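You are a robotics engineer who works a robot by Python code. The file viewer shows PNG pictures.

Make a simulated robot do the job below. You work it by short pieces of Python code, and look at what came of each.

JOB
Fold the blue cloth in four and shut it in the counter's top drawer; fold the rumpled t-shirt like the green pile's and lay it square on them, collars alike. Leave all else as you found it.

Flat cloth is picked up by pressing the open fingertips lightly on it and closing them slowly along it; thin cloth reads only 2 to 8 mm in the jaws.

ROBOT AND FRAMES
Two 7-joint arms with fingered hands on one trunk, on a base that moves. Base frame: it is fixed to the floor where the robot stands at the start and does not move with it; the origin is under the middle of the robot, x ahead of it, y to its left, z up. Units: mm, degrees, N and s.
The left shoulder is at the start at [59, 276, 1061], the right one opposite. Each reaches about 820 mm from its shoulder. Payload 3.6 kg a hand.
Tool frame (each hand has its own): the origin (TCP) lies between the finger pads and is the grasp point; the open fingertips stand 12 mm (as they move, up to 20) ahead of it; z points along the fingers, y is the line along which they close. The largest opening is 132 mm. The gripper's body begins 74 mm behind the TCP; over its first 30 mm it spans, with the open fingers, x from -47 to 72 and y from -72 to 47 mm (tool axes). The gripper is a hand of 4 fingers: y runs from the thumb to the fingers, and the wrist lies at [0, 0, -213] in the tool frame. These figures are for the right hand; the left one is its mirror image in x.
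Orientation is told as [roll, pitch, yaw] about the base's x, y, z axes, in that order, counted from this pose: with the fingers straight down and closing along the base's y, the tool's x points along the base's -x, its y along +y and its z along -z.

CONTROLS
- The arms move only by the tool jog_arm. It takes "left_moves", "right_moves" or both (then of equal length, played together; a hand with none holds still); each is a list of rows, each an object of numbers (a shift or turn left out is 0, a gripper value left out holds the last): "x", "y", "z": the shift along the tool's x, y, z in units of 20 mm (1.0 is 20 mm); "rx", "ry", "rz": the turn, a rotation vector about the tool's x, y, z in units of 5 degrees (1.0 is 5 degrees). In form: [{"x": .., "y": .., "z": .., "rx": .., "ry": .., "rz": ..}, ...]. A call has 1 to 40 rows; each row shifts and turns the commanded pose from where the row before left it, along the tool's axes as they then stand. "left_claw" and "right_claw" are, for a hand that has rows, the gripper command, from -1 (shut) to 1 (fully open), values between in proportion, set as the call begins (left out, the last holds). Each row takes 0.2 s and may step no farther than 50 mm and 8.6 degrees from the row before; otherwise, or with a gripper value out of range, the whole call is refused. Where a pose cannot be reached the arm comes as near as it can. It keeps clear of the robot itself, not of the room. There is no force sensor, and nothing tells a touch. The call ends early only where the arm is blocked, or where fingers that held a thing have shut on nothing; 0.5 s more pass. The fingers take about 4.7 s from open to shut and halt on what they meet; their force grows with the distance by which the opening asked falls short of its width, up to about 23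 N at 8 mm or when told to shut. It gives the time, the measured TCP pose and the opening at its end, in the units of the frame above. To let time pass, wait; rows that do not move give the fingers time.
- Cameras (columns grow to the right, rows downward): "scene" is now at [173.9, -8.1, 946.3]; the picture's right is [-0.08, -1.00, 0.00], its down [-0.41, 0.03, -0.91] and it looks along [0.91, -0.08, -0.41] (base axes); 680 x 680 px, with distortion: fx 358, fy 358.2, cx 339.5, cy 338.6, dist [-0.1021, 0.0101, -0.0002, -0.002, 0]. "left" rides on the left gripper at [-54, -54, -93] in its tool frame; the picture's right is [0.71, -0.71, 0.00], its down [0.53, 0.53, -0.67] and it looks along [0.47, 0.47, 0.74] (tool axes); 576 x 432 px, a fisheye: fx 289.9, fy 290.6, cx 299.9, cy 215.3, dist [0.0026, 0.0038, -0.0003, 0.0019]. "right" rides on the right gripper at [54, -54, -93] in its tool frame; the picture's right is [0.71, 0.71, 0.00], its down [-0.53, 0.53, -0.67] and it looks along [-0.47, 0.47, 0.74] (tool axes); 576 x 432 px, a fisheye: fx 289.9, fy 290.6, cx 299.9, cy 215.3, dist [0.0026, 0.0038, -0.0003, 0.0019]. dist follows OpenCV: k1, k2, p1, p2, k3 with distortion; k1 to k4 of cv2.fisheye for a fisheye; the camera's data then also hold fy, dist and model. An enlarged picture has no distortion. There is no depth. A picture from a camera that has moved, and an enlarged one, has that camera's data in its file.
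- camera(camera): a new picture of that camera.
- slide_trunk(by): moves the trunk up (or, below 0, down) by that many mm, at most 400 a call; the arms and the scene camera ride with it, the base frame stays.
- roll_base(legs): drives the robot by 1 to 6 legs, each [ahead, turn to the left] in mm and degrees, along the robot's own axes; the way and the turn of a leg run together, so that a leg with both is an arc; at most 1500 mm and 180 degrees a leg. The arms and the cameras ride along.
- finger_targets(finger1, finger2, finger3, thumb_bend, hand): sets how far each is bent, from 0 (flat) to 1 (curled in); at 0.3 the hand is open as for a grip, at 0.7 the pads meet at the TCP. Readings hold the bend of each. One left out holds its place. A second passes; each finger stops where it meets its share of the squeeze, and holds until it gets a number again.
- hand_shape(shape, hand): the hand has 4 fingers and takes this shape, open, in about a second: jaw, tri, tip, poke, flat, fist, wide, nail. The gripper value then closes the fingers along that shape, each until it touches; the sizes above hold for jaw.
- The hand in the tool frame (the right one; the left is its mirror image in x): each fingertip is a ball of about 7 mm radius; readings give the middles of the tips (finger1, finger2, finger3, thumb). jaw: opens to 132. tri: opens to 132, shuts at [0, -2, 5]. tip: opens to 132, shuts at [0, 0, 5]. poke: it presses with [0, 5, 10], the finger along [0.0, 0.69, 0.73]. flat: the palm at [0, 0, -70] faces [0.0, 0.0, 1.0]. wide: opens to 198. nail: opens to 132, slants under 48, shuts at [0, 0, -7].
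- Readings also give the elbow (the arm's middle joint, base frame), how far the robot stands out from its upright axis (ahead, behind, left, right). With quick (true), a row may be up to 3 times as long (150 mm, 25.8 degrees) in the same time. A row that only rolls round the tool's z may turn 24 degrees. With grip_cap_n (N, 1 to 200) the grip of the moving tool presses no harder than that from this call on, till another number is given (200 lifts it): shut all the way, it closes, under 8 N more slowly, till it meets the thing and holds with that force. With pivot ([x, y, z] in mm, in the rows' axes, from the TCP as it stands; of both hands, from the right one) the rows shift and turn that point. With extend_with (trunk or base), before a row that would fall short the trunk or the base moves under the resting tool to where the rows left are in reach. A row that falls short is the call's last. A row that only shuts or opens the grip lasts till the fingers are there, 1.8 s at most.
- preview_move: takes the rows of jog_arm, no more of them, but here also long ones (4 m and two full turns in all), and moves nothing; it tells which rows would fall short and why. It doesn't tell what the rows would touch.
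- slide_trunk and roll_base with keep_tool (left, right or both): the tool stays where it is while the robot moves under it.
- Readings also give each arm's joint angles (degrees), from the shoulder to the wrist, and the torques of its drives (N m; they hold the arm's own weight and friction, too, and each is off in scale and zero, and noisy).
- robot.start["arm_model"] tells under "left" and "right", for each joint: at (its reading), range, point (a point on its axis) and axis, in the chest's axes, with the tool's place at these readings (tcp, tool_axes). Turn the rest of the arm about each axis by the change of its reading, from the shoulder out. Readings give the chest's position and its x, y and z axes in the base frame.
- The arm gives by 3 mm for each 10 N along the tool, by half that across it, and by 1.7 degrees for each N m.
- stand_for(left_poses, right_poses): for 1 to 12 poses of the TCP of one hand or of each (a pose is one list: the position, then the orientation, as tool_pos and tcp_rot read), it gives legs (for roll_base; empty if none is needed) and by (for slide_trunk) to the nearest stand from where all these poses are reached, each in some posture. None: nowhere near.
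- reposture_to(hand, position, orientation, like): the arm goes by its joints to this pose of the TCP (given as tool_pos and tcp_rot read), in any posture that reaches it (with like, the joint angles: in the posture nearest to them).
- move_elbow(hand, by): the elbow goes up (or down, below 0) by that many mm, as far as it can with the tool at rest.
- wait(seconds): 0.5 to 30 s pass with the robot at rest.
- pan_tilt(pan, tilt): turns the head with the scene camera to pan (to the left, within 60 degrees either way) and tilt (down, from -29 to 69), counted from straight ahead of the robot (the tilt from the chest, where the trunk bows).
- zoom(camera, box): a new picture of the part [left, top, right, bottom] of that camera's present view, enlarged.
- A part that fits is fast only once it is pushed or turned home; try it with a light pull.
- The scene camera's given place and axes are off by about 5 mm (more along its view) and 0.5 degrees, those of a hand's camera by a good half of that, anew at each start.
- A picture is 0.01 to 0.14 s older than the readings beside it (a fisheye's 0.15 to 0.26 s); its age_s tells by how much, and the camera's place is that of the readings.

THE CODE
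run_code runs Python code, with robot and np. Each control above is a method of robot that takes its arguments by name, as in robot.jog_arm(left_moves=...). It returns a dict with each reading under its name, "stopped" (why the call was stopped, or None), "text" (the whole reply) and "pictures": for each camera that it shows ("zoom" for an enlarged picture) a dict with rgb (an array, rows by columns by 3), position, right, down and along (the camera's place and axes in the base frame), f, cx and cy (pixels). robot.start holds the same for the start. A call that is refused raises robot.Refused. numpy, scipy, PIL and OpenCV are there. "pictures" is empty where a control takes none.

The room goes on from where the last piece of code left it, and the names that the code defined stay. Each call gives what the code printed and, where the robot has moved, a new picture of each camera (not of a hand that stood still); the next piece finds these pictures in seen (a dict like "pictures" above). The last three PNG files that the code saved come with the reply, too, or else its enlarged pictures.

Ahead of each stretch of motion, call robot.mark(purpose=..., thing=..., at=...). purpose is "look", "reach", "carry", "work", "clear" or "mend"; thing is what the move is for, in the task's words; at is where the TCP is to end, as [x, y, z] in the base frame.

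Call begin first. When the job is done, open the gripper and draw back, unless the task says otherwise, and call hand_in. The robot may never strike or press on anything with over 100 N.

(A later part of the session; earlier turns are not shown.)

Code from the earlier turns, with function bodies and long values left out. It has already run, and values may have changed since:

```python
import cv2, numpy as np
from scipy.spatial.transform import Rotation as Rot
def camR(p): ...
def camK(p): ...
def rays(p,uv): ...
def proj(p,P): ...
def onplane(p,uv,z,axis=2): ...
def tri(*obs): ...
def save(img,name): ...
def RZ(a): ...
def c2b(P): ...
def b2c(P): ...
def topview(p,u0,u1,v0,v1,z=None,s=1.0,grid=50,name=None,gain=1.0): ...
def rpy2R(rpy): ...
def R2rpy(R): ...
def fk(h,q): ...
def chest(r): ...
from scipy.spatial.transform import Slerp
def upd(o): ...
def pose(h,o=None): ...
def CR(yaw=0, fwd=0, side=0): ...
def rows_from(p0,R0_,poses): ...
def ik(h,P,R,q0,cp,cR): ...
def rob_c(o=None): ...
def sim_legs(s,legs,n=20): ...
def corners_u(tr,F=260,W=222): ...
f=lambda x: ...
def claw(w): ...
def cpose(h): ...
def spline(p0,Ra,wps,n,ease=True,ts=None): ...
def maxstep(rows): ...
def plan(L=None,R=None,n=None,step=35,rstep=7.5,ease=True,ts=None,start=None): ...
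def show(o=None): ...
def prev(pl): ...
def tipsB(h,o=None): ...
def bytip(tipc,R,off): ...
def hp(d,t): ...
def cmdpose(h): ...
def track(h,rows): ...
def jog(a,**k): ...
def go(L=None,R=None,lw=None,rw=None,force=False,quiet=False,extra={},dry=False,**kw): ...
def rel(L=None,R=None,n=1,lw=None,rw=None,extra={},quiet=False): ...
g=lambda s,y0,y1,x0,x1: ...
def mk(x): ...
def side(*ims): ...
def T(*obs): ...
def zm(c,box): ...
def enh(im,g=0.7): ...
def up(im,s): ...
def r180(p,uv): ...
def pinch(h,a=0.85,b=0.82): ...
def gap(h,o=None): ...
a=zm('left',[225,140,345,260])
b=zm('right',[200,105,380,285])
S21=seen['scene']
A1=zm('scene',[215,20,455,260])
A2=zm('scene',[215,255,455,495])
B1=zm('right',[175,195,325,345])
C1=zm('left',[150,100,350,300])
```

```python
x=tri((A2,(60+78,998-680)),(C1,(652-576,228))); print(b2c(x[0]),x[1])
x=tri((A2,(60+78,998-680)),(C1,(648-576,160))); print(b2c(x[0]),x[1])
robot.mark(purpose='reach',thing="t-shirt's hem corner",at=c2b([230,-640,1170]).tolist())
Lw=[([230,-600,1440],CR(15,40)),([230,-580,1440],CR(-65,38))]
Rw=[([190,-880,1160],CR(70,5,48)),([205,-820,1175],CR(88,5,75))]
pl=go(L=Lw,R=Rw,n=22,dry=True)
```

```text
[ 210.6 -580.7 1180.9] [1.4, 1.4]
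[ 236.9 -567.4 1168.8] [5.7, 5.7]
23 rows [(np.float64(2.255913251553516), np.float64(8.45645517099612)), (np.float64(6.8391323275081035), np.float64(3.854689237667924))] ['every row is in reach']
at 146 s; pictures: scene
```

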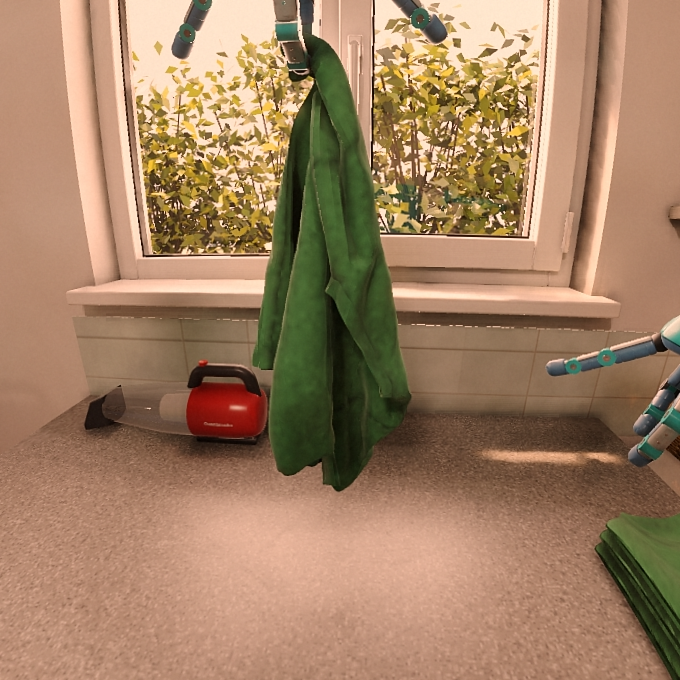

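```python
Lw=[([230,-600,1440],CR(0,40)),([230,-580,1440],CR(-90,38))]
o=go(L=Lw,R=Rw,n=27); print(gap('left'))
```

```text
27 rows
left c [ 229.6 -581.1 1440.9] rpy [ 38.1   0.1 -90. ] fingers w 84.1 q [111.6, 51.0, -70.5, 107.3, -97.0, 90.3, -99.1] 
    tips [[-97.1, -0.2, -11.1], [-0.2, 13.6, -0.9], [100.9, 0.3, -14.1], [0.4, -2.7, 2.7]] bend [0.0, 0.7, 0.0, 0.71] tq [12.71, 3.85, 5.03, -3.21, -0.43, -0.25, -0.07]
right c [ 203.  -820.1 1175.2] rpy [ -6.3 -74.9  92.9] tip w 59.6 q [31.0, 48.8, -34.5, 96.7, 124.6, -53.0, -163.7] 
    tips [[97.6, -0.1, -10.0], [0.7, 37.1, 6.1], [-93.7, 0.4, -7.3], [-0.2, -36.0, 5.4]] bend [0.04, 0.52, 0.07, 0.52] tq [12.81, 5.97, 5.72, 2.87, 0.77, 0.44, -0.06]
stopped None clock 152.0 chest [-250.6 -688.5 1388. ] robot [-249.1 -686.8    0.3]
(16.7, [0.1, 5.4, 0.9])
at 152 s; pictures: scene, right, left
```

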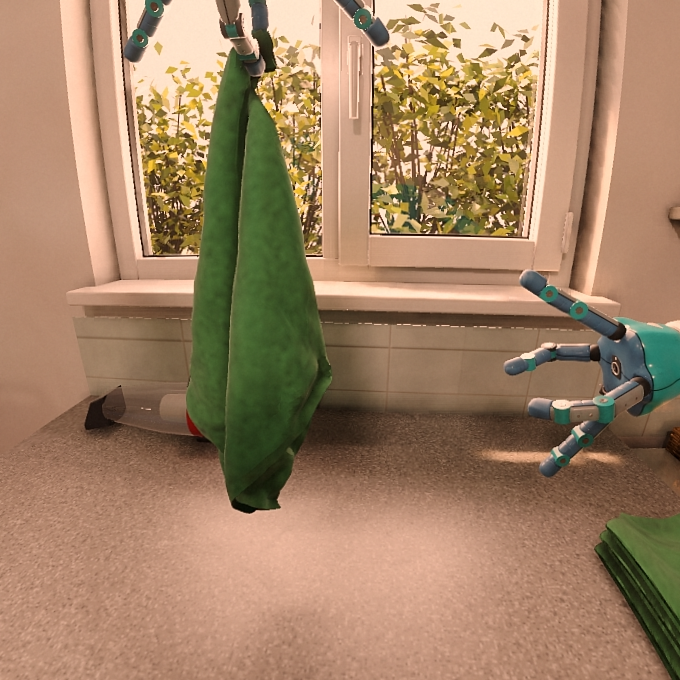

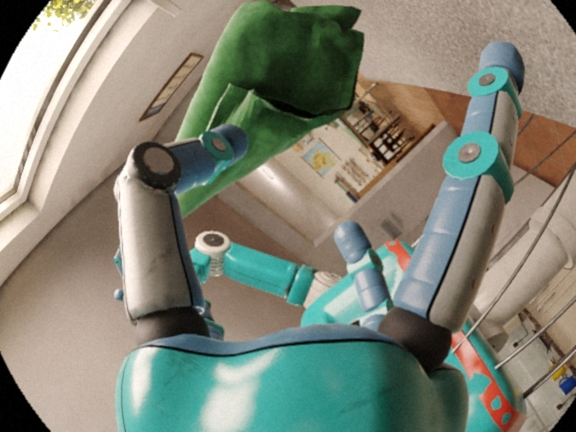

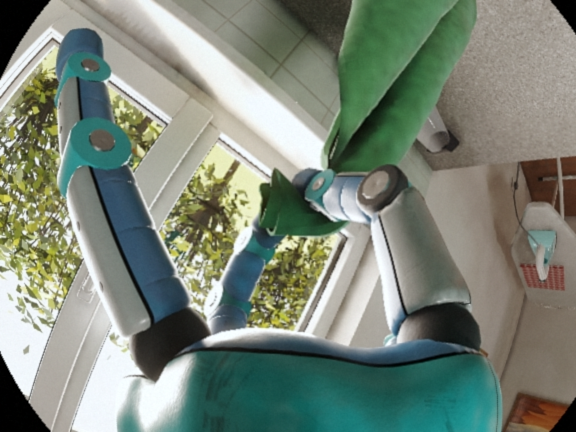

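```python
S22=robot.camera(camera='scene')['pictures']['scene']; R22=robot.camera(camera='right')['pictures']['right']
A=zm('scene',[165,300,385,520]); B=zm('right',[185,0,375,190])
def upright(p,cen,fov=50,N=700,g=0.6):
    # virtual pinhole view with world-up, looking at counter point cen
    o=np.array(p['position'],float); al=c2b(cen)-o; al/=np.linalg.norm(al)
    rt=np.cross(al,[0,0,1.]); rt/=np.linalg.norm(rt); dn=np.cross(al,rt); f=N/2/np.tan(np.radians(fov/2))
    xx,yy=np.meshgrid(np.arange(N)-(N-1)/2,np.arange(N)-(N-1)/2)
    P=o+100*(al+xx.reshape(-1,1)/f*rt+yy.reshape(-1,1)/f*dn)
    q=proj(p,P).astype(np.float32).reshape(N,N,2)
    return dict(rgb=enh(cv2.remap(p['rgb'],q[...,0],q[...,1],cv2.INTER_CUBIC),g),position=o,right=rt,down=dn,along=al,f=f,cx=(N-1)/2,cy=(N-1)/2)
U=upright(B,[225,-610,1130],fov=46,N=680)
save(side(enh(A['rgb'],0.55),U['rgb']),'a.png')
```

```text
at 153 s; pictures: a.png
```

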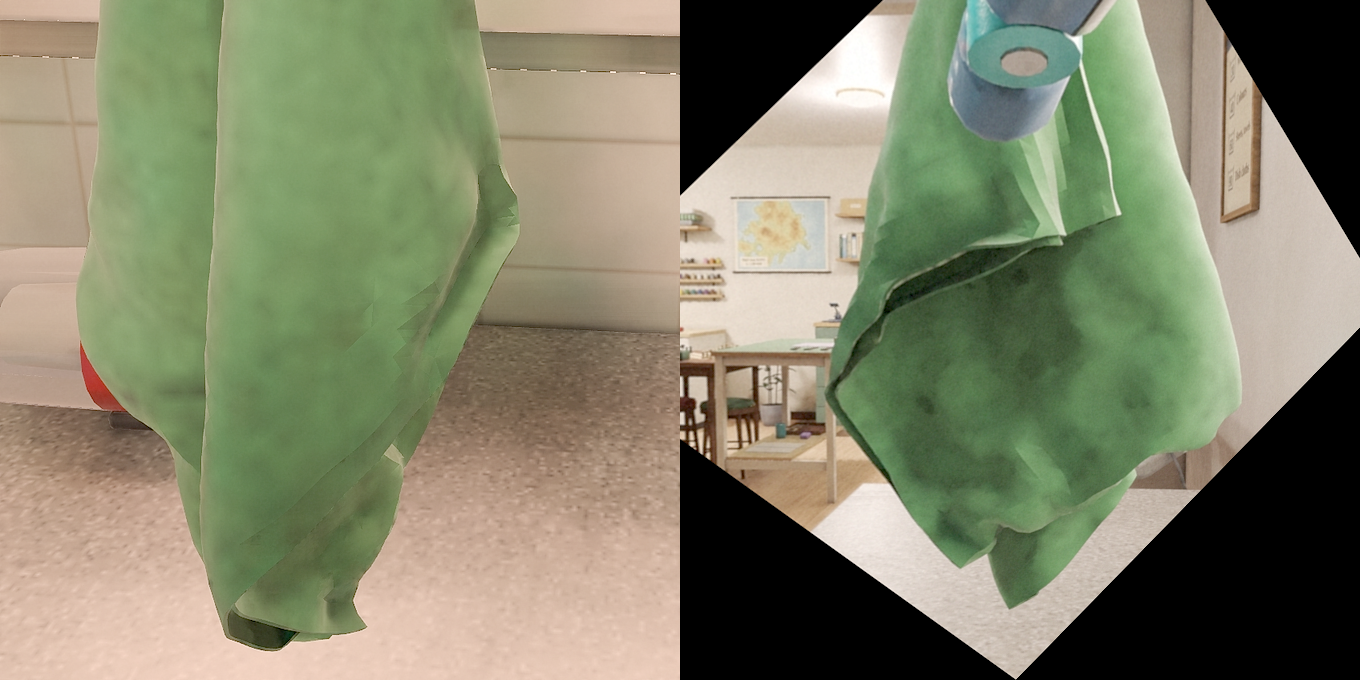

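```python
for nm,ub in {'corner':(440,215),'bump':(381,240),'h3':(208,295),'h4':(150,390),'H2':(280,568),'low':(330,607)}.items():
    d=rays(U,[ub])[0]; ts=np.arange(150,330,20); P=U['position']+ts[:,None]*d
    print(nm,[(b2c(p).round().tolist(),q.round().tolist()) for p,q in zip(P,proj(A,P))][1:7])
im=enh(A['rgb'],0.55).copy()
for ub,c in {(440,215):(255,0,0),(381,240):(0,0,255),(208,295):(255,255,0),(150,390):(255,0,255),(280,568):(0,255,255),(330,607):(255,255,255)}.items():
    d=rays(U,[ub])[0]; P=U['position']+np.arange(120,350,10)[:,None]*d
    for q in proj(A,P): cv2.circle(im,(int(q[0]),int(q[1])),2,c,-1)
A3=zm('scene',[265,320,379,434])
save(side(im,enh(A3['rgb'],0.55)),'a.png')
```

```text
corner [([258.0, -758.0, 1165.0], [863.0, 214.0]), ([259.0, -738.0, 1167.0], [804.0, 206.0]), ([260.0, -718.0, 1169.0], [744.0, 198.0]), ([261.0, -698.0, 1171.0], [686.0, 190.0]), ([262.0, -678.0, 1173.0], [628.0, 183.0]), ([262.0, -658.0, 1174.0], [571.0, 175.0])]
bump [([246.0, -757.0, 1160.0], [868.0, 243.0]), ([246.0, -737.0, 1161.0], [807.0, 238.0]), ([245.0, -717.0, 1163.0], [746.0, 233.0]), ([244.0, -697.0, 1164.0], [685.0, 228.0]), ([244.0, -677.0, 1165.0], [625.0, 224.0]), ([243.0, -657.0, 1166.0], [564.0, 219.0])]
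h3 [([210.0, -762.0, 1149.0], [905.0, 330.0]), ([205.0, -742.0, 1149.0], [841.0, 335.0]), ([200.0, -723.0, 1148.0], [777.0, 341.0]), ([196.0, -704.0, 1148.0], [711.0, 347.0]), ([191.0, -684.0, 1148.0], [644.0, 353.0]), ([186.0, -665.0, 1148.0], [576.0, 359.0])]
h4 [([199.0, -766.0, 1129.0], [922.0, 408.0]), ([193.0, -748.0, 1127.0], [860.0, 424.0]), ([187.0, -729.0, 1124.0], [797.0, 441.0]), ([180.0, -710.0, 1122.0], [732.0, 457.0]), ([174.0, -691.0, 1119.0], [665.0, 475.0]), ([168.0, -672.0, 1117.0], [597.0, 492.0])]
H2 [([226.0, -768.0, 1093.0], [896.0, 456.0]), ([223.0, -750.0, 1087.0], [838.0, 475.0]), ([220.0, -731.0, 1080.0], [780.0, 495.0]), ([217.0, -713.0, 1073.0], [723.0, 514.0]), ([214.0, -694.0, 1067.0], [666.0, 533.0]), ([211.0, -675.0, 1060.0], [609.0, 552.0])]
low [([237.0, -770.0, 1086.0], [891.0, 455.0]), ([235.0, -751.0, 1079.0], [835.0, 474.0]), ([233.0, -733.0, 1071.0], [779.0, 493.0]), ([231.0, -715.0, 1064.0], [724.0, 511.0]), ([229.0, -696.0, 1056.0], [670.0, 529.0]), ([228.0, -678.0, 1049.0], [617.0, 547.0])]
at 153 s; pictures: a.png
```

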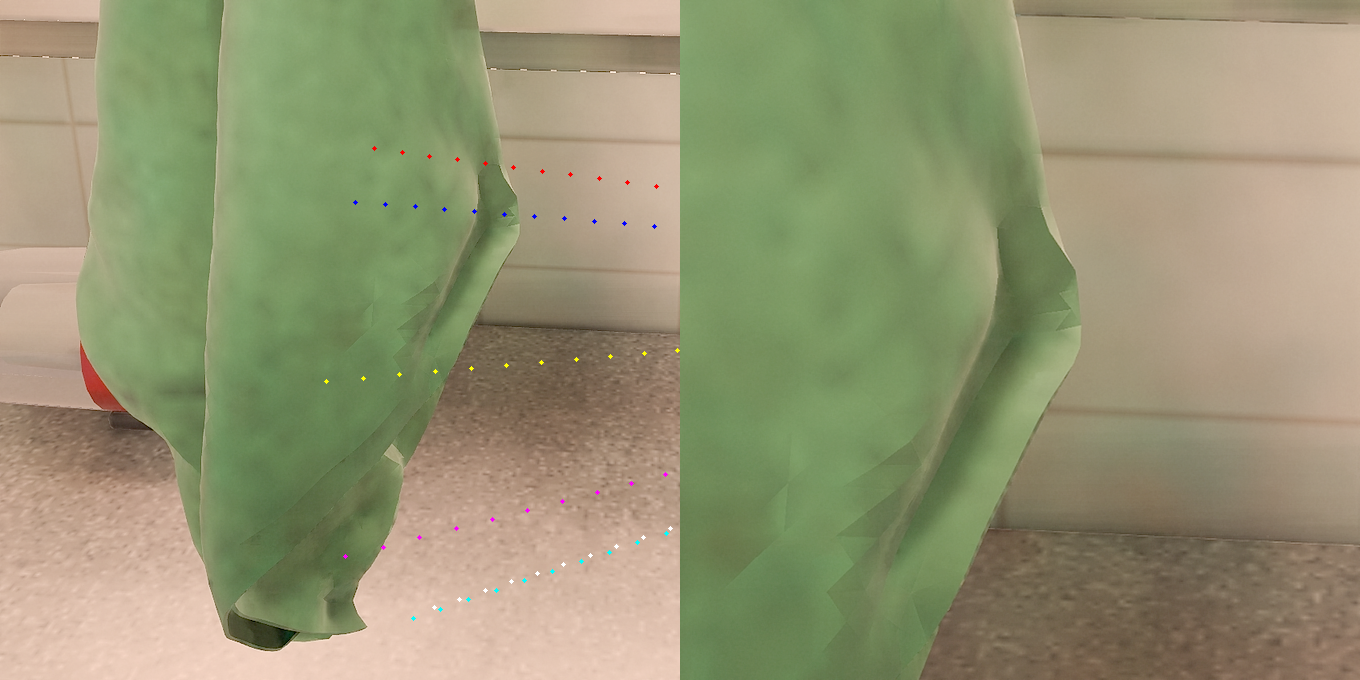

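```python
RG=CR(82,5,75)
o=go(R=[([245,-730,1188],RG),([253,-680,1190],RG)],rw=40,n=8)
R23=o['pictures']['right']; B=zm('right',[170,60,400,290]); U2=upright(B,[250,-630,1170],fov=56,N=680)
im=U2['rgb'].copy()
d=rays(U,[(440,215)])[0]; P=U['position']+np.arange(230,350,10)[:,None]*d
for p,q in zip(b2c(P),proj(U2,P)): cv2.circle(im,(int(q[0]),int(q[1])),2,(255,0,0),-1); 
print([(p.round().tolist(),q.round().tolist()) for p,q in zip(b2c(P),proj(U2,P))])
save(im,'a.png')
```

```text
8 rows
left c [ 230.  -581.  1440.8] rpy [ 38.1   0.1 -89.9] fingers w 84.1 q [111.6, 50.9, -70.5, 107.3, -97.0, 90.4, -99.0] 
    tips [[-97.1, -0.2, -11.1], [-0.2, 13.6, -0.9], [100.9, 0.3, -14.1], [0.4, -2.7, 2.7]] bend [0.0, 0.7, 0.0, 0.71] tq [12.43, 3.52, 5.16, -2.94, -0.48, -0.22, -0.14]
right c [ 251.9 -680.7 1190. ] rpy [ 14.  -74.5  71.7] tip w 39.2 q [47.3, 31.8, -45.3, 84.5, 115.2, -44.3, -149.2] 
    tips [[93.8, -0.1, -7.7], [0.0, 25.5, 4.9], [-91.9, -0.2, -5.6], [0.1, -26.9, 5.6]] bend [0.07, 0.58, 0.09, 0.58] tq [14.59, 3.72, 5.62, 3.74, 0.66, 0.62, -0.09]
stopped None clock 155.3 chest [-250.3 -688.4 1388.7] robot [-249.1 -686.8    0.3]
Traceback (most recent call last):
  File "code61", line 4, in <module>
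    R23=o['pictures']['right']; B=zm('right',[170,60,400,290]); U2=upright(B,[250,-630,1170],fov=56,N=680)
        ~~~~~~~~~~~~~^^^^^^^^^
KeyError: 'right'
at 155 s; pictures: scene, right
```

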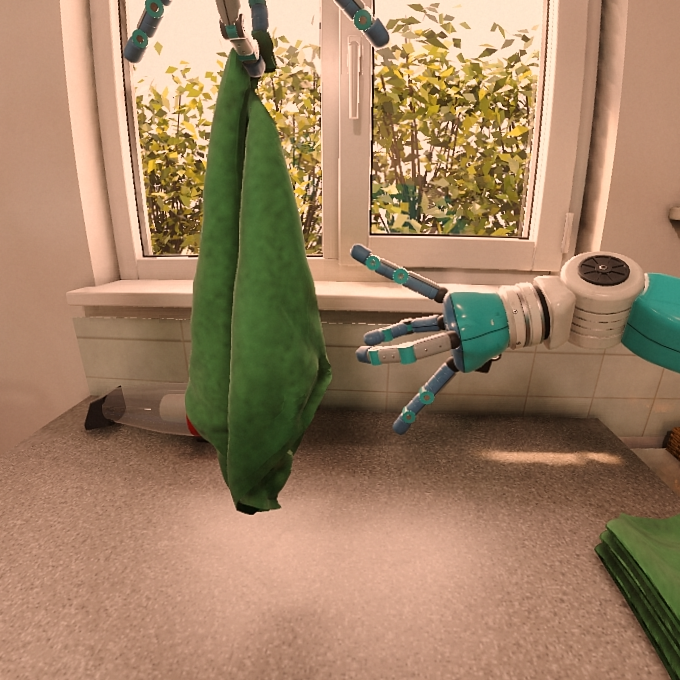

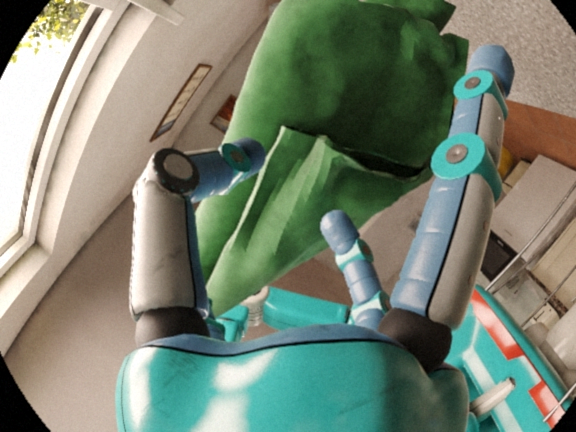

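```python
R23=seen['right']; B=zm('right',[190,60,400,270]); U2=upright(B,[250,-630,1170],fov=52,N=680)
im=U2['rgb'].copy()
for ub,c in {(440,215):(255,0,0),(381,240):(0,0,255)}.items():
    d=rays(U,[ub])[0]; P=U['position']+np.arange(240,330,10)[:,None]*d
    for p,q in zip(b2c(P),proj(U2,P)): cv2.circle(im,(int(q[0]),int(q[1])),2,c,-1)
    print([(p.round().tolist(),q.round().tolist()) for p,q in zip(b2c(P),proj(U2,P))])
print(T((U,(440,215)),(R23,(282,127))),T((U,(381,240)),(R23,(324,136))))
save(im,'a.png')
```

```text
[([261.0, -688.0, 1172.0], [307.0, 305.0]), ([262.0, -678.0, 1173.0], [328.0, 306.0]), ([262.0, -668.0, 1174.0], [346.0, 306.0]), ([262.0, -658.0, 1174.0], [362.0, 307.0]), ([263.0, -648.0, 1175.0], [375.0, 308.0]), ([263.0, -638.0, 1176.0], [387.0, 308.0]), ([264.0, -628.0, 1177.0], [397.0, 309.0]), ([264.0, -618.0, 1178.0], [407.0, 309.0]), ([264.0, -608.0, 1179.0], [415.0, 309.0])]
[([244.0, -687.0, 1165.0], [205.0, 353.0]), ([244.0, -677.0, 1165.0], [229.0, 352.0]), ([243.0, -667.0, 1166.0], [250.0, 351.0]), ([243.0, -657.0, 1166.0], [268.0, 350.0]), ([243.0, -647.0, 1167.0], [284.0, 349.0]), ([242.0, -637.0, 1168.0], [298.0, 349.0]), ([242.0, -627.0, 1168.0], [310.0, 348.0]), ([242.0, -617.0, 1169.0], [321.0, 348.0]), ([241.0, -607.0, 1169.0], [331.0, 347.0])]
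(array([ 264., -606., 1179.]), [0.1, 0.1]) (array([ 242., -613., 1168.]), [1.2, 1.2])
at 155 s; pictures: a.png
```

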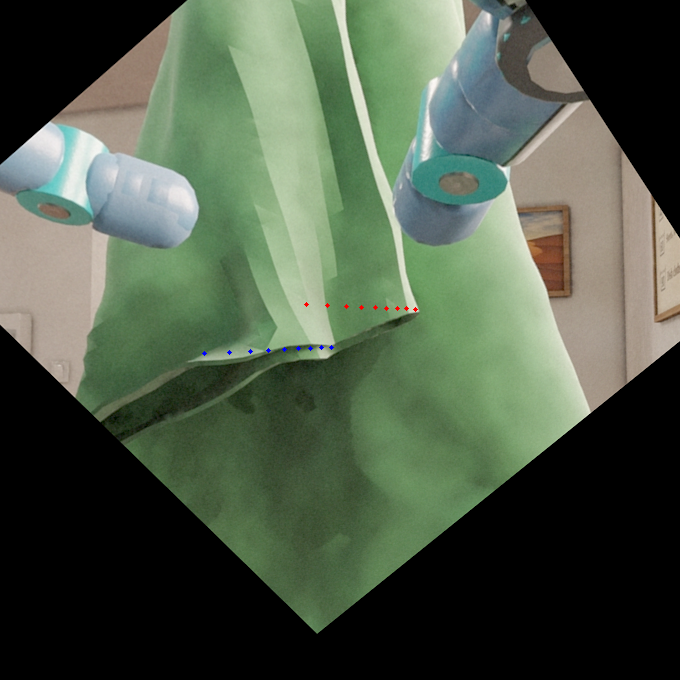

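```python
RL1=RZ(-82)@CR(-90,38)
o=go(L=[([235,-581,1440],RL1)],R=[([222,-690,1190],RZ(12)@RG)],n=14,dry=True)
o=go(L=[([235,-581,1440],RL1)],R=[([222,-690,1190],RZ(12)@RG)],n=14)
```

```text
14 rows [(np.float64(0.4552695994279694), np.float64(7.321428571428582)), (np.float64(2.908303120518304), np.float64(1.0714285714285834))] ['left hand would fall short: row 11, 12, 13 (row 11: joint 7 at its end (1 is at the shoulder); short by 1.0 mm and 7.0 degrees; another posture of the arm reaches the last pose; with extend_with the robot looks for a place from which the rows are in reach)']
NOT MOVED ['left hand would fall short: row 11, 12, 13 (row 11: joint 7 at its end (1 is at the shoulder); short by 1.0 mm and 7.0 degrees; another posture of the arm reaches the last pose; with extend_with the robot looks for a place from which the rows are in reach)']
Traceback (most recent call last):
  File "code63", line 4, in <module>
    o=go(L=[([235,-581,1440],RL1)],R=[([222,-690,1190],RZ(12)@RG)],n=14)
  File "code42", line 23, in go
    if not force and any('short' in x for x in pv): print('NOT MOVED',pv); raise RuntimeError('out of reach')
                                                                           ^^^^^^^^^^^^^^^^^^^^^^^^^^^^^^^^^^
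RuntimeError: out of reach
at 155 s; pictures: scene
```

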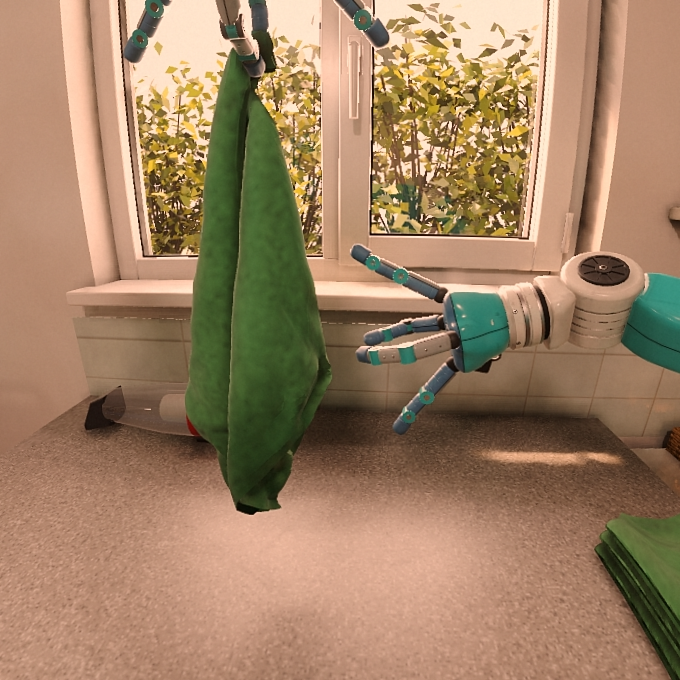

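```python
for ang in (-72,-66,-60):
    RL1=RZ(ang)@CR(-90,38)
    pl=plan(L=[([215,-590,1440],RL1)],R=[([215,-700,1190],RZ(18)@RG)],n=12,start={h:cmdpose(h) for h in('left','right')}); pv=prev(pl); print(ang,pv)
    if not any('short' in x for x in pv): break
o=go(L=[([215,-590,1440],RL1)],R=[([215,-700,1190],RZ(18)@RG)],n=12)
```

```text
-72 ['left hand would fall short: row 11 (row 11: joint 7 at its end (1 is at the shoulder); short by 1.0 mm and 4.0 degrees; another posture of the arm reaches the last pose; with extend_with the robot looks for a place from which the rows are in reach)']
-66 ['every row is in reach']
12 rows
left c [ 214.7 -590.1 1440.5] rpy [  38.    -0.3 -153.9] fingers w 84.1 q [78.1, 42.9, -25.6, 100.8, -89.5, 95.8, -172.4] 
    tips [[-97.1, -0.2, -11.1], [-0.2, 13.6, -0.9], [100.9, 0.3, -14.1], [0.4, -2.7, 2.7]] bend [0.0, 0.7, 0.0, 0.71] tq [14.33, 4.49, 4.21, -1.49, 0.04, -0.69, -0.13]
right c [ 213.8 -699.8 1190.6] rpy [ 15.6 -74.5  88. ] tip w 39.2 q [49.1, 30.7, -43.4, 77.2, 125.2, -65.2, -161.8] 
    tips [[91.7, -0.5, -4.8], [0.0, 25.5, 4.9], [-91.9, -0.2, -5.6], [0.1, -26.9, 5.6]] bend [0.09, 0.58, 0.09, 0.58] tq [15.82, 3.19, 5.15, 2.58, 0.83, 0.44, -0.17]
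stopped None clock 158.1 chest [-250.4 -688.5 1387.5] robot [-249.1 -686.8    0.3]
at 158 s; pictures: scene, right, left
```

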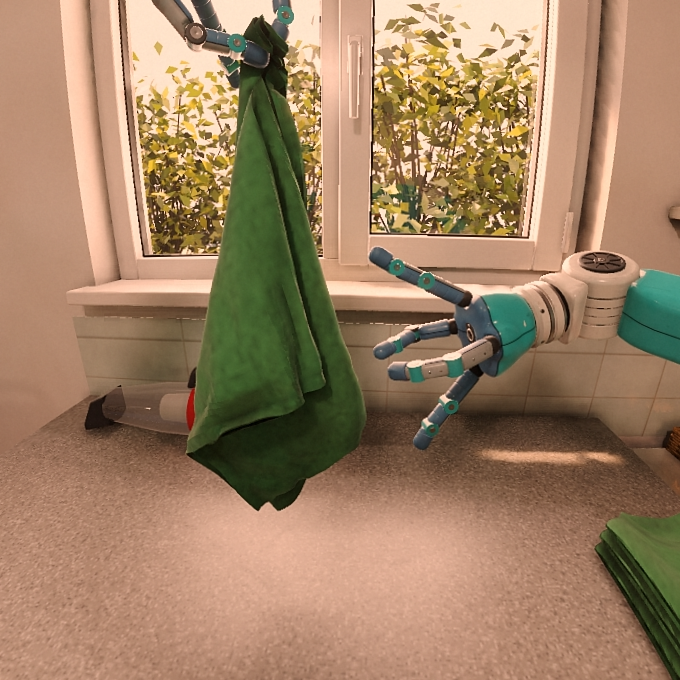

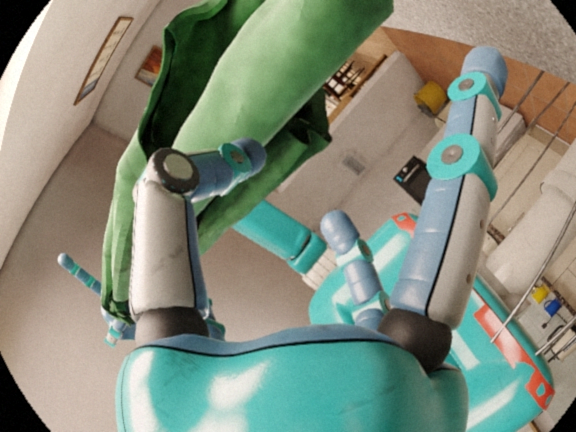

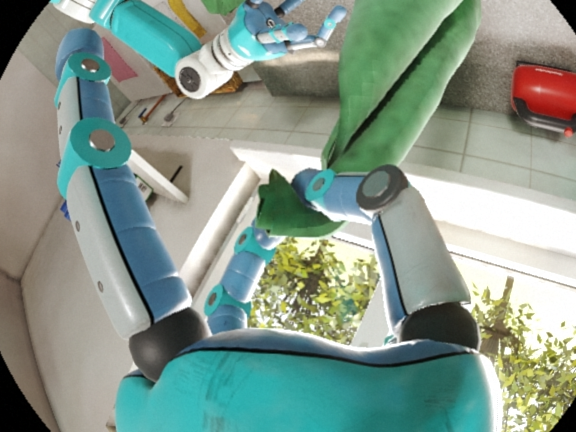

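```python
S24=seen['scene']; R24=seen['right']
A=zm('scene',[230,300,400,470]); B=zm('right',[130,0,400,270]); U3=upright(B,[210,-620,1170],fov=66,N=680)
Q=np.array([264,-606,1179.])-[230,-581,1440]; Q=RZ(-64)@Q+[214.7,-590,1440]; print('predicted',Q,proj(A,c2b(Q)),proj(U3,c2b(Q)))
im=U3['rgb'].copy()
for ua,c in {(326,386):(255,0,0),(303,404):(0,0,255),(363,400):(255,255,0)}.items():
    d=rays(S24,[ua])[0]; P=S24['position']+np.arange(250,400,10)[:,None]*d
    for p,q in zip(b2c(P),proj(U3,P)): cv2.circle(im,(int(q[0]),int(q[1])),2,c,-1)
    print([(p.round().tolist(),q.round().tolist()) for p,q in zip(b2c(P),proj(U3,P))][2:12])
save(side(enh(A['rgb'],0.55),im),'a.png')
```

```text
predicted [ 207.1 -631.5 1179. ] [[344.2 294.9]] [[317.7 311.6]]
[([162.0, -647.0, 1190.0], [183.0, 281.0]), ([171.0, -646.0, 1186.0], [206.0, 292.0]), ([180.0, -644.0, 1182.0], [229.0, 304.0]), ([189.0, -643.0, 1177.0], [253.0, 316.0]), ([198.0, -642.0, 1173.0], [278.0, 328.0]), ([207.0, -641.0, 1169.0], [303.0, 341.0]), ([216.0, -640.0, 1164.0], [330.0, 354.0]), ([225.0, -638.0, 1160.0], [357.0, 368.0]), ([234.0, -637.0, 1156.0], [386.0, 382.0]), ([242.0, -636.0, 1151.0], [415.0, 396.0])]
[([153.0, -631.0, 1179.0], [194.0, 318.0]), ([162.0, -629.0, 1174.0], [215.0, 330.0]), ([171.0, -627.0, 1169.0], [236.0, 342.0]), ([179.0, -625.0, 1165.0], [258.0, 355.0]), ([188.0, -623.0, 1160.0], [281.0, 368.0]), ([196.0, -622.0, 1155.0], [304.0, 381.0]), ([205.0, -620.0, 1150.0], [327.0, 394.0]), ([214.0, -618.0, 1146.0], [351.0, 408.0]), ([222.0, -616.0, 1141.0], [376.0, 422.0]), ([231.0, -614.0, 1136.0], [401.0, 437.0])]
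[([160.0, -675.0, 1181.0], [113.0, 298.0]), ([168.0, -675.0, 1176.0], [134.0, 312.0]), ([177.0, -674.0, 1172.0], [158.0, 326.0]), ([186.0, -674.0, 1167.0], [182.0, 342.0]), ([195.0, -674.0, 1162.0], [207.0, 358.0]), ([204.0, -674.0, 1158.0], [234.0, 376.0]), ([213.0, -674.0, 1153.0], [262.0, 394.0]), ([221.0, -674.0, 1148.0], [292.0, 413.0]), ([230.0, -673.0, 1144.0], [324.0, 434.0]), ([239.0, -673.0, 1139.0], [358.0, 455.0])]
at 159 s; pictures: a.png
```

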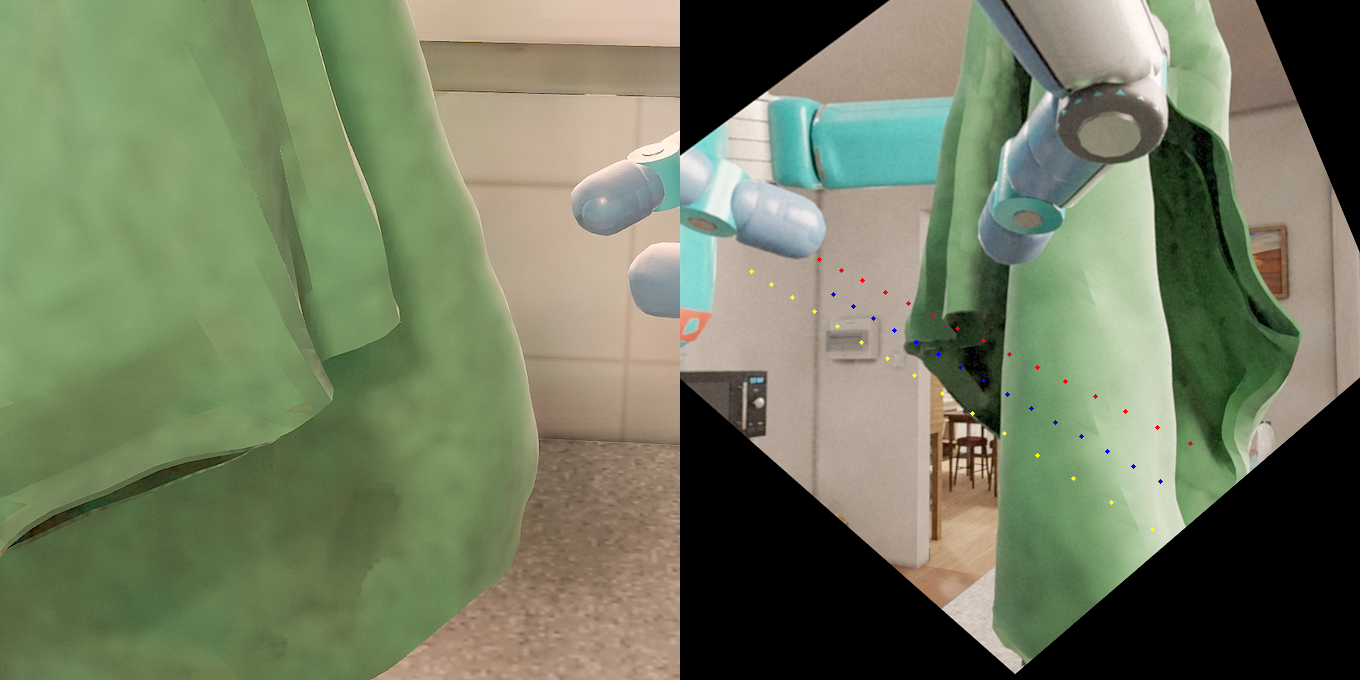

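```python
RG2=RZ(18)@CR(82,5,84)
robot.mark(purpose='reach',thing="t-shirt's hem corner",at=c2b([187,-634,1191]).tolist())
o=go(R=[([195,-685,1191],RG2),([187,-634,1191],RG2)],rw=32,n=8,quiet=True)
a=zm('scene',[250,300,400,450]); b=zm('right',[190,80,400,290])
o=pinch('right'); o=rel(R=[0,-8,0],n=2); print(gap('right'))
c=zm('right',[190,80,400,290])
save(side(enh(a['rgb'],0.55),enh(b['rgb']),enh(c['rgb'])),'a.png')
```

```text
left c [ 215.6 -590.2 1440.4] rpy [  38.    -0.3 -153.9] fingers w 84.1 q [78.2, 43.0, -25.8, 100.8, -89.5, 95.7, -172.4] 
    tips [[-97.1, -0.2, -11.1], [-0.2, 13.6, -0.9], [100.9, 0.3, -14.1], [0.4, -2.7, 2.7]] bend [0.0, 0.7, 0.0, 0.71] tq [13.44, 4.39, 4.63, -0.2, -0.08, -0.54, -0.13]
right c [ 185.7 -642.3 1191. ] rpy [ 38.9 -82.5  65.4] fingers w 86.2 q [43.9, 21.3, -40.3, 78.0, 123.2, -61.7, -163.0] 
    tips [[100.2, 0.0, -12.7], [0.3, 11.5, 1.3], [-98.5, -0.3, -11.8], [-0.4, -0.9, -0.6]] bend [0.0, 0.7, 0.0, 0.74] tq [14.66, 1.84, 4.94, 3.34, 0.87, 0.33, -0.13]
stopped None clock 163.0 chest [-250.  -688.5 1388. ] robot [-249.1 -686.8    0.3]
(12.6, [-0.1, 5.3, 0.4])
at 163 s; pictures: scene, right, a.png
```

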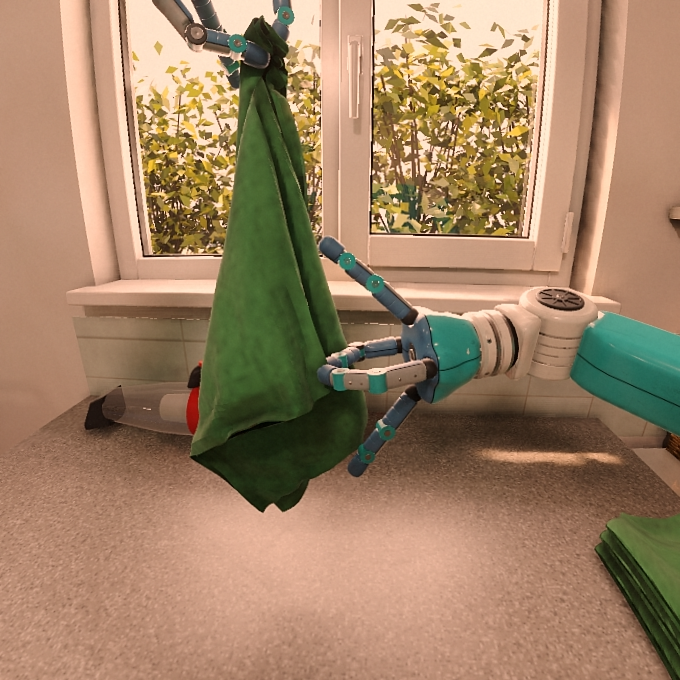

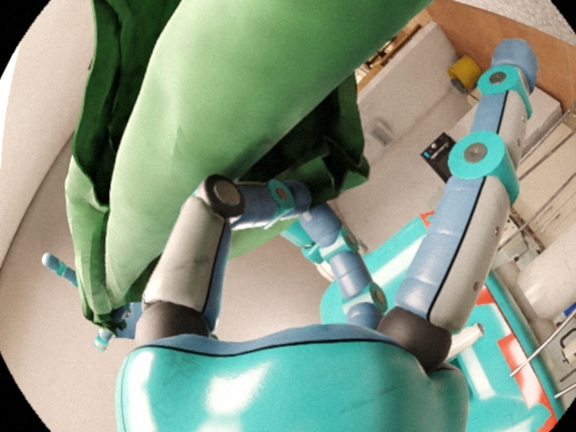

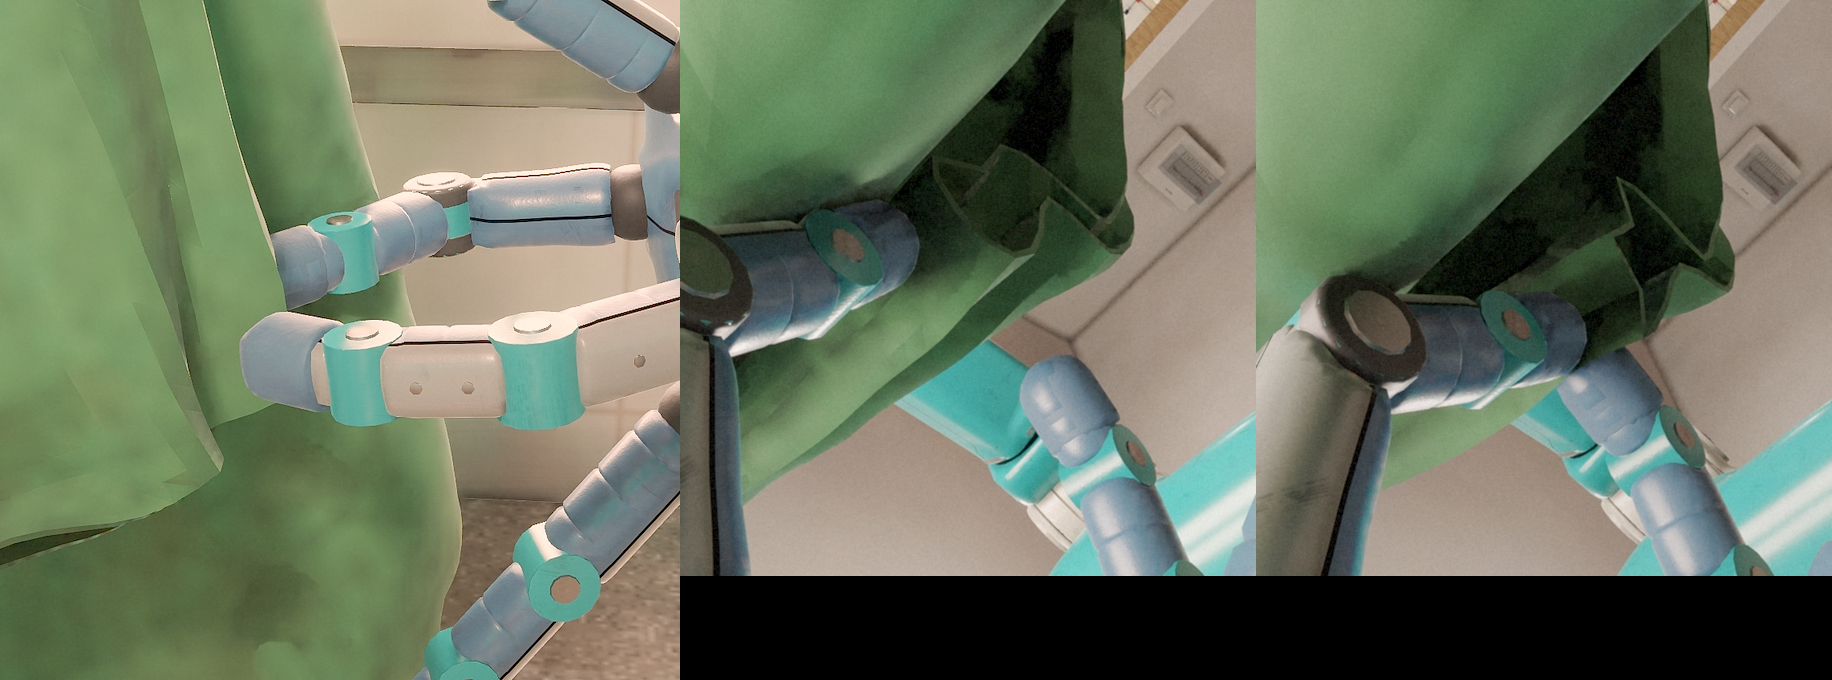

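```python
robot.mark(purpose='work',thing='t-shirt, spread it between the hands',at=c2b([230,-812,1370]).tolist())
La=b2c(cmdpose('left')[0]); Ra=b2c(cmdpose('right')[0]); Lb=np.array([230,-560,1370.])
SL=Slerp([0,1],Rot.from_matrix([cmdpose('left')[1],CR(-90,28,-8)])); SR=Slerp([0,1],Rot.from_matrix([cmdpose('right')[1],CR(75,28,8)]))
Lw=[];Rw=[]
for t in (0.2,0.4,0.6,0.8,1.0):
    th=np.radians(12+78*t); pl_=La+(Lb-La)*t
    Lw.append((pl_,SL(t).as_matrix())); Rw.append((pl_+np.array([-30*(1-t),-252*np.sin(th),-252*np.cos(th)]),SR(t).as_matrix()))
o=go(L=Lw,R=Rw,n=18,ts=[1,2,3,4,5]); print(gap('left'),gap('right'))
```

```text
18 rows
left c [ 229.7 -559.6 1370.4] rpy [ 28.   -7.7 -89.9] fingers w 84.1 q [85.5, 47.9, -48.0, 109.9, -103.2, 99.0, -102.6] 
    tips [[-97.1, -0.2, -11.1], [-0.2, 13.6, -0.9], [100.9, 0.3, -14.1], [0.4, -2.7, 2.7]] bend [0.0, 0.7, 0.0, 0.71] tq [12.53, 3.51, 5.49, -2.07, -0.38, -0.25, -0.11]
right c [ 228.5 -811.5 1370.3] rpy [-25.7 -14.5  78.3] fingers w 86.2 q [92.4, 53.0, -58.0, 110.9, 82.0, -90.1, -86.9] 
    tips [[100.2, 0.0, -12.7], [0.3, 11.5, 1.3], [-98.5, -0.3, -11.8], [-0.4, -0.9, -0.6]] bend [0.0, 0.7, 0.0, 0.74] tq [14.71, 3.55, 6.56, -1.98, -0.03, 0.34, -0.14]
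stopped None clock 167.1 chest [-249.9 -688.3 1388.2] robot [-249.1 -686.8    0.3]
(16.7, [0.1, 5.4, 0.9]) (12.6, [-0.1, 5.3, 0.4])
at 167 s; pictures: scene, right, left
```

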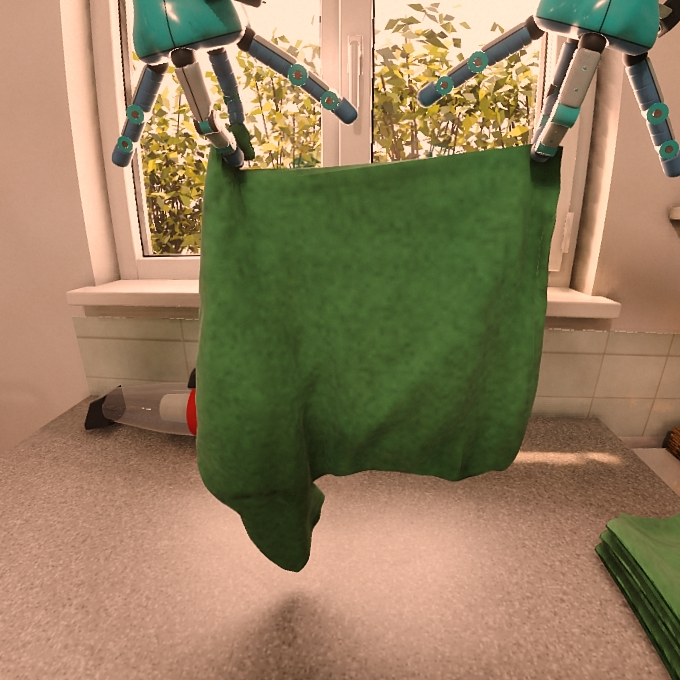

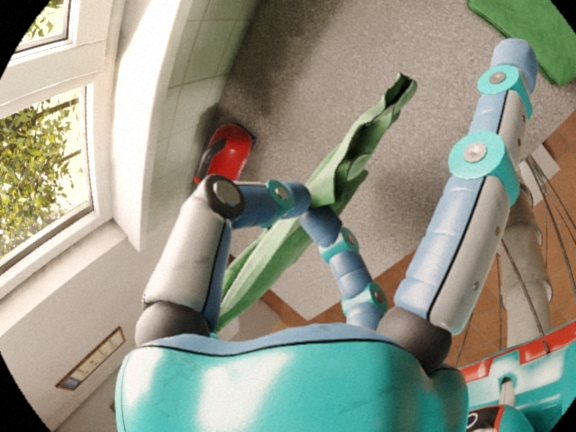

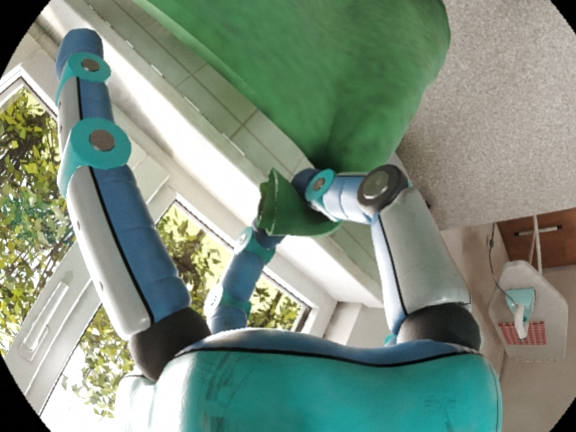

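```python
S25=seen['scene']; R25=seen['right']; L25=seen['left']
def cl(im,lim=3.0):
    g=cv2.createCLAHE(lim,(4,4)).apply(np.ascontiguousarray(im[...,1])); return np.dstack([g]*3)
a=up(cl(A2['rgb'][20:520,260:580]),1.8); b=up(cl(np.rot90(B1['rgb'],2)[30:530,70:450]),1.8); c=up(cl(U3['rgb'][40:540,400:650]),1.8)
save(side(a,b,c),'a.png')
Z=zm('scene',[170,130,420,590]); Zr=zm('right',[200,50,440,340])
save(side(enh(Z['rgb'],0.55),enh(Zr['rgb'],0.8)),'b.png')
P=b2c(onplane(S25,[(203,170),(198,470),(240,515),(298,572),(312,540),(318,478),(505,470),(527,430),(561,146),(240,168)],c2b([230,-680,0])[0],axis=0)); print(P)
```

```text
[[ 218.6 -540.5 1350.7]
 [ 215.3 -500.3 1058.8]
 [ 218.5 -539.3  997.5]
 [ 223.5 -600.6  906.1]
 [ 225.  -619.3  961.5]
 [ 225.8 -628.3 1051.9]
 [ 242.1 -827.5 1059.7]
 [ 243.3 -842.4 1109.2]
 [ 242.4 -831.8 1373.2]
 [ 221.1 -571.1 1351.3]]
at 168 s; pictures: a.png, b.png
```

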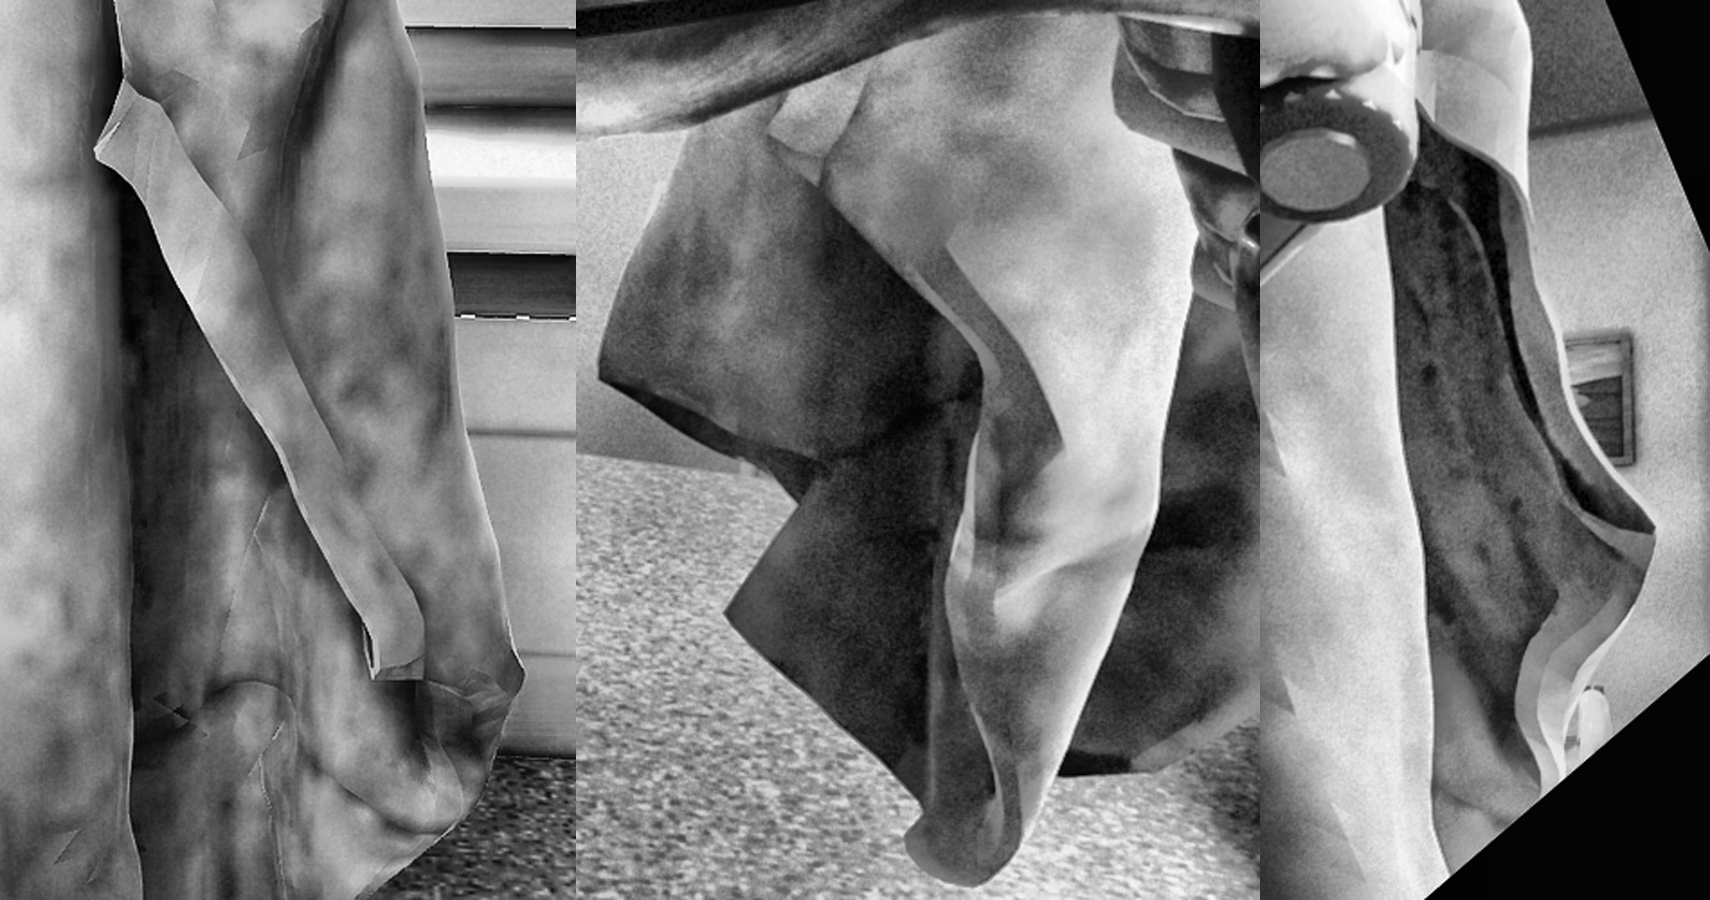

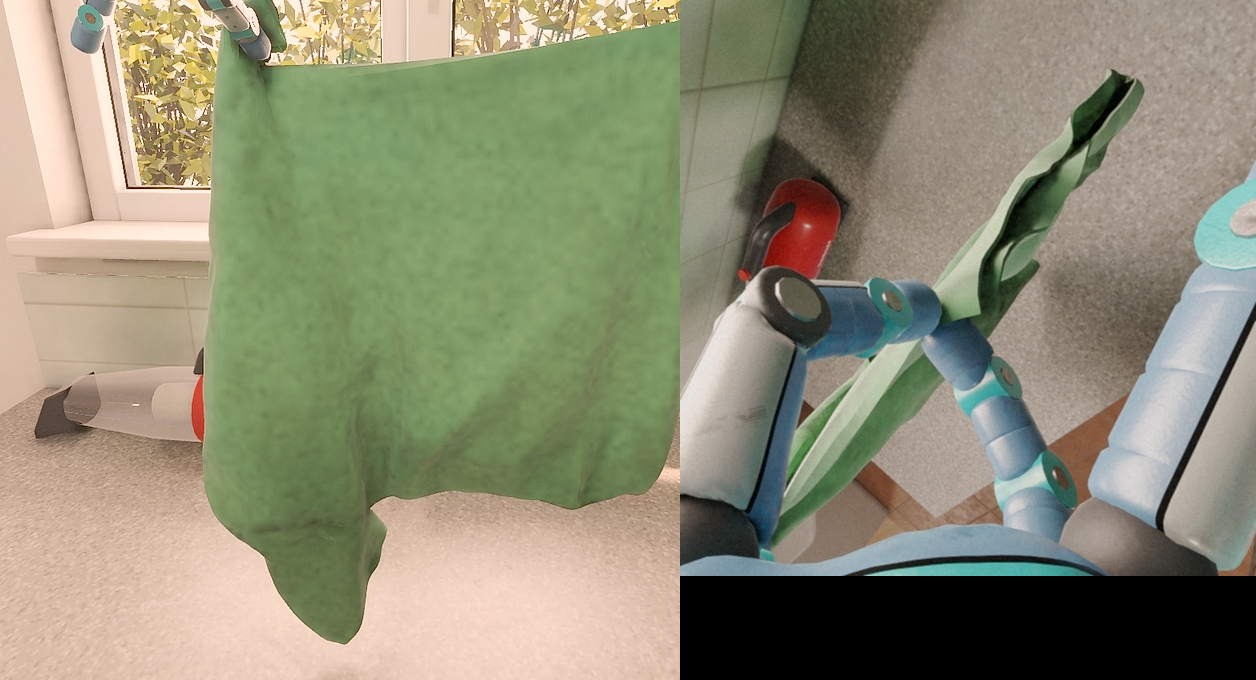

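```python
robot.mark(purpose='work',thing='t-shirt, swing the collar end out',at=c2b([230,-555,1370]).tolist())
o=go(L=[([230,-558,1370],CR(0,28,-4)),([230,-555,1370],CR(90,28,0))],n=28,ts=[1,2]); print(gap('left'),gap('right'))
```

```text
28 rows
left c [ 229.5 -554.3 1370.4] rpy [-27.8   0.3  92.1] fingers w 84.1 q [91.9, 47.6, -55.8, 108.1, -101.8, 101.2, 78.5] 
    tips [[-97.1, -0.2, -11.1], [-0.2, 13.6, -0.9], [100.9, 0.3, -14.1], [0.4, -2.7, 2.7]] bend [0.0, 0.7, 0.0, 0.71] tq [13.81, 3.85, 5.32, -2.05, -0.45, -0.17, -0.16]
right c [ 228.5 -811.5 1370.4] rpy [-25.7 -14.6  78.3] fingers w 86.2 q [92.3, 53.0, -58.0, 111.0, 81.9, -89.9, -86.9] 
    tips [[100.2, 0.0, -12.7], [0.3, 11.5, 1.3], [-98.5, -0.3, -11.8], [-0.4, -0.9, -0.6]] bend [0.0, 0.7, 0.0, 0.74] tq [14.31, 3.43, 5.91, -1.72, -0.04, 0.39, -0.12]
stopped None clock 173.8 chest [-250.1 -688.3 1389. ] robot [-249.1 -686.8    0.3]
(16.7, [0.1, 5.4, 0.9]) (12.6, [-0.1, 5.3, 0.4])
at 174 s; pictures: scene, left
```

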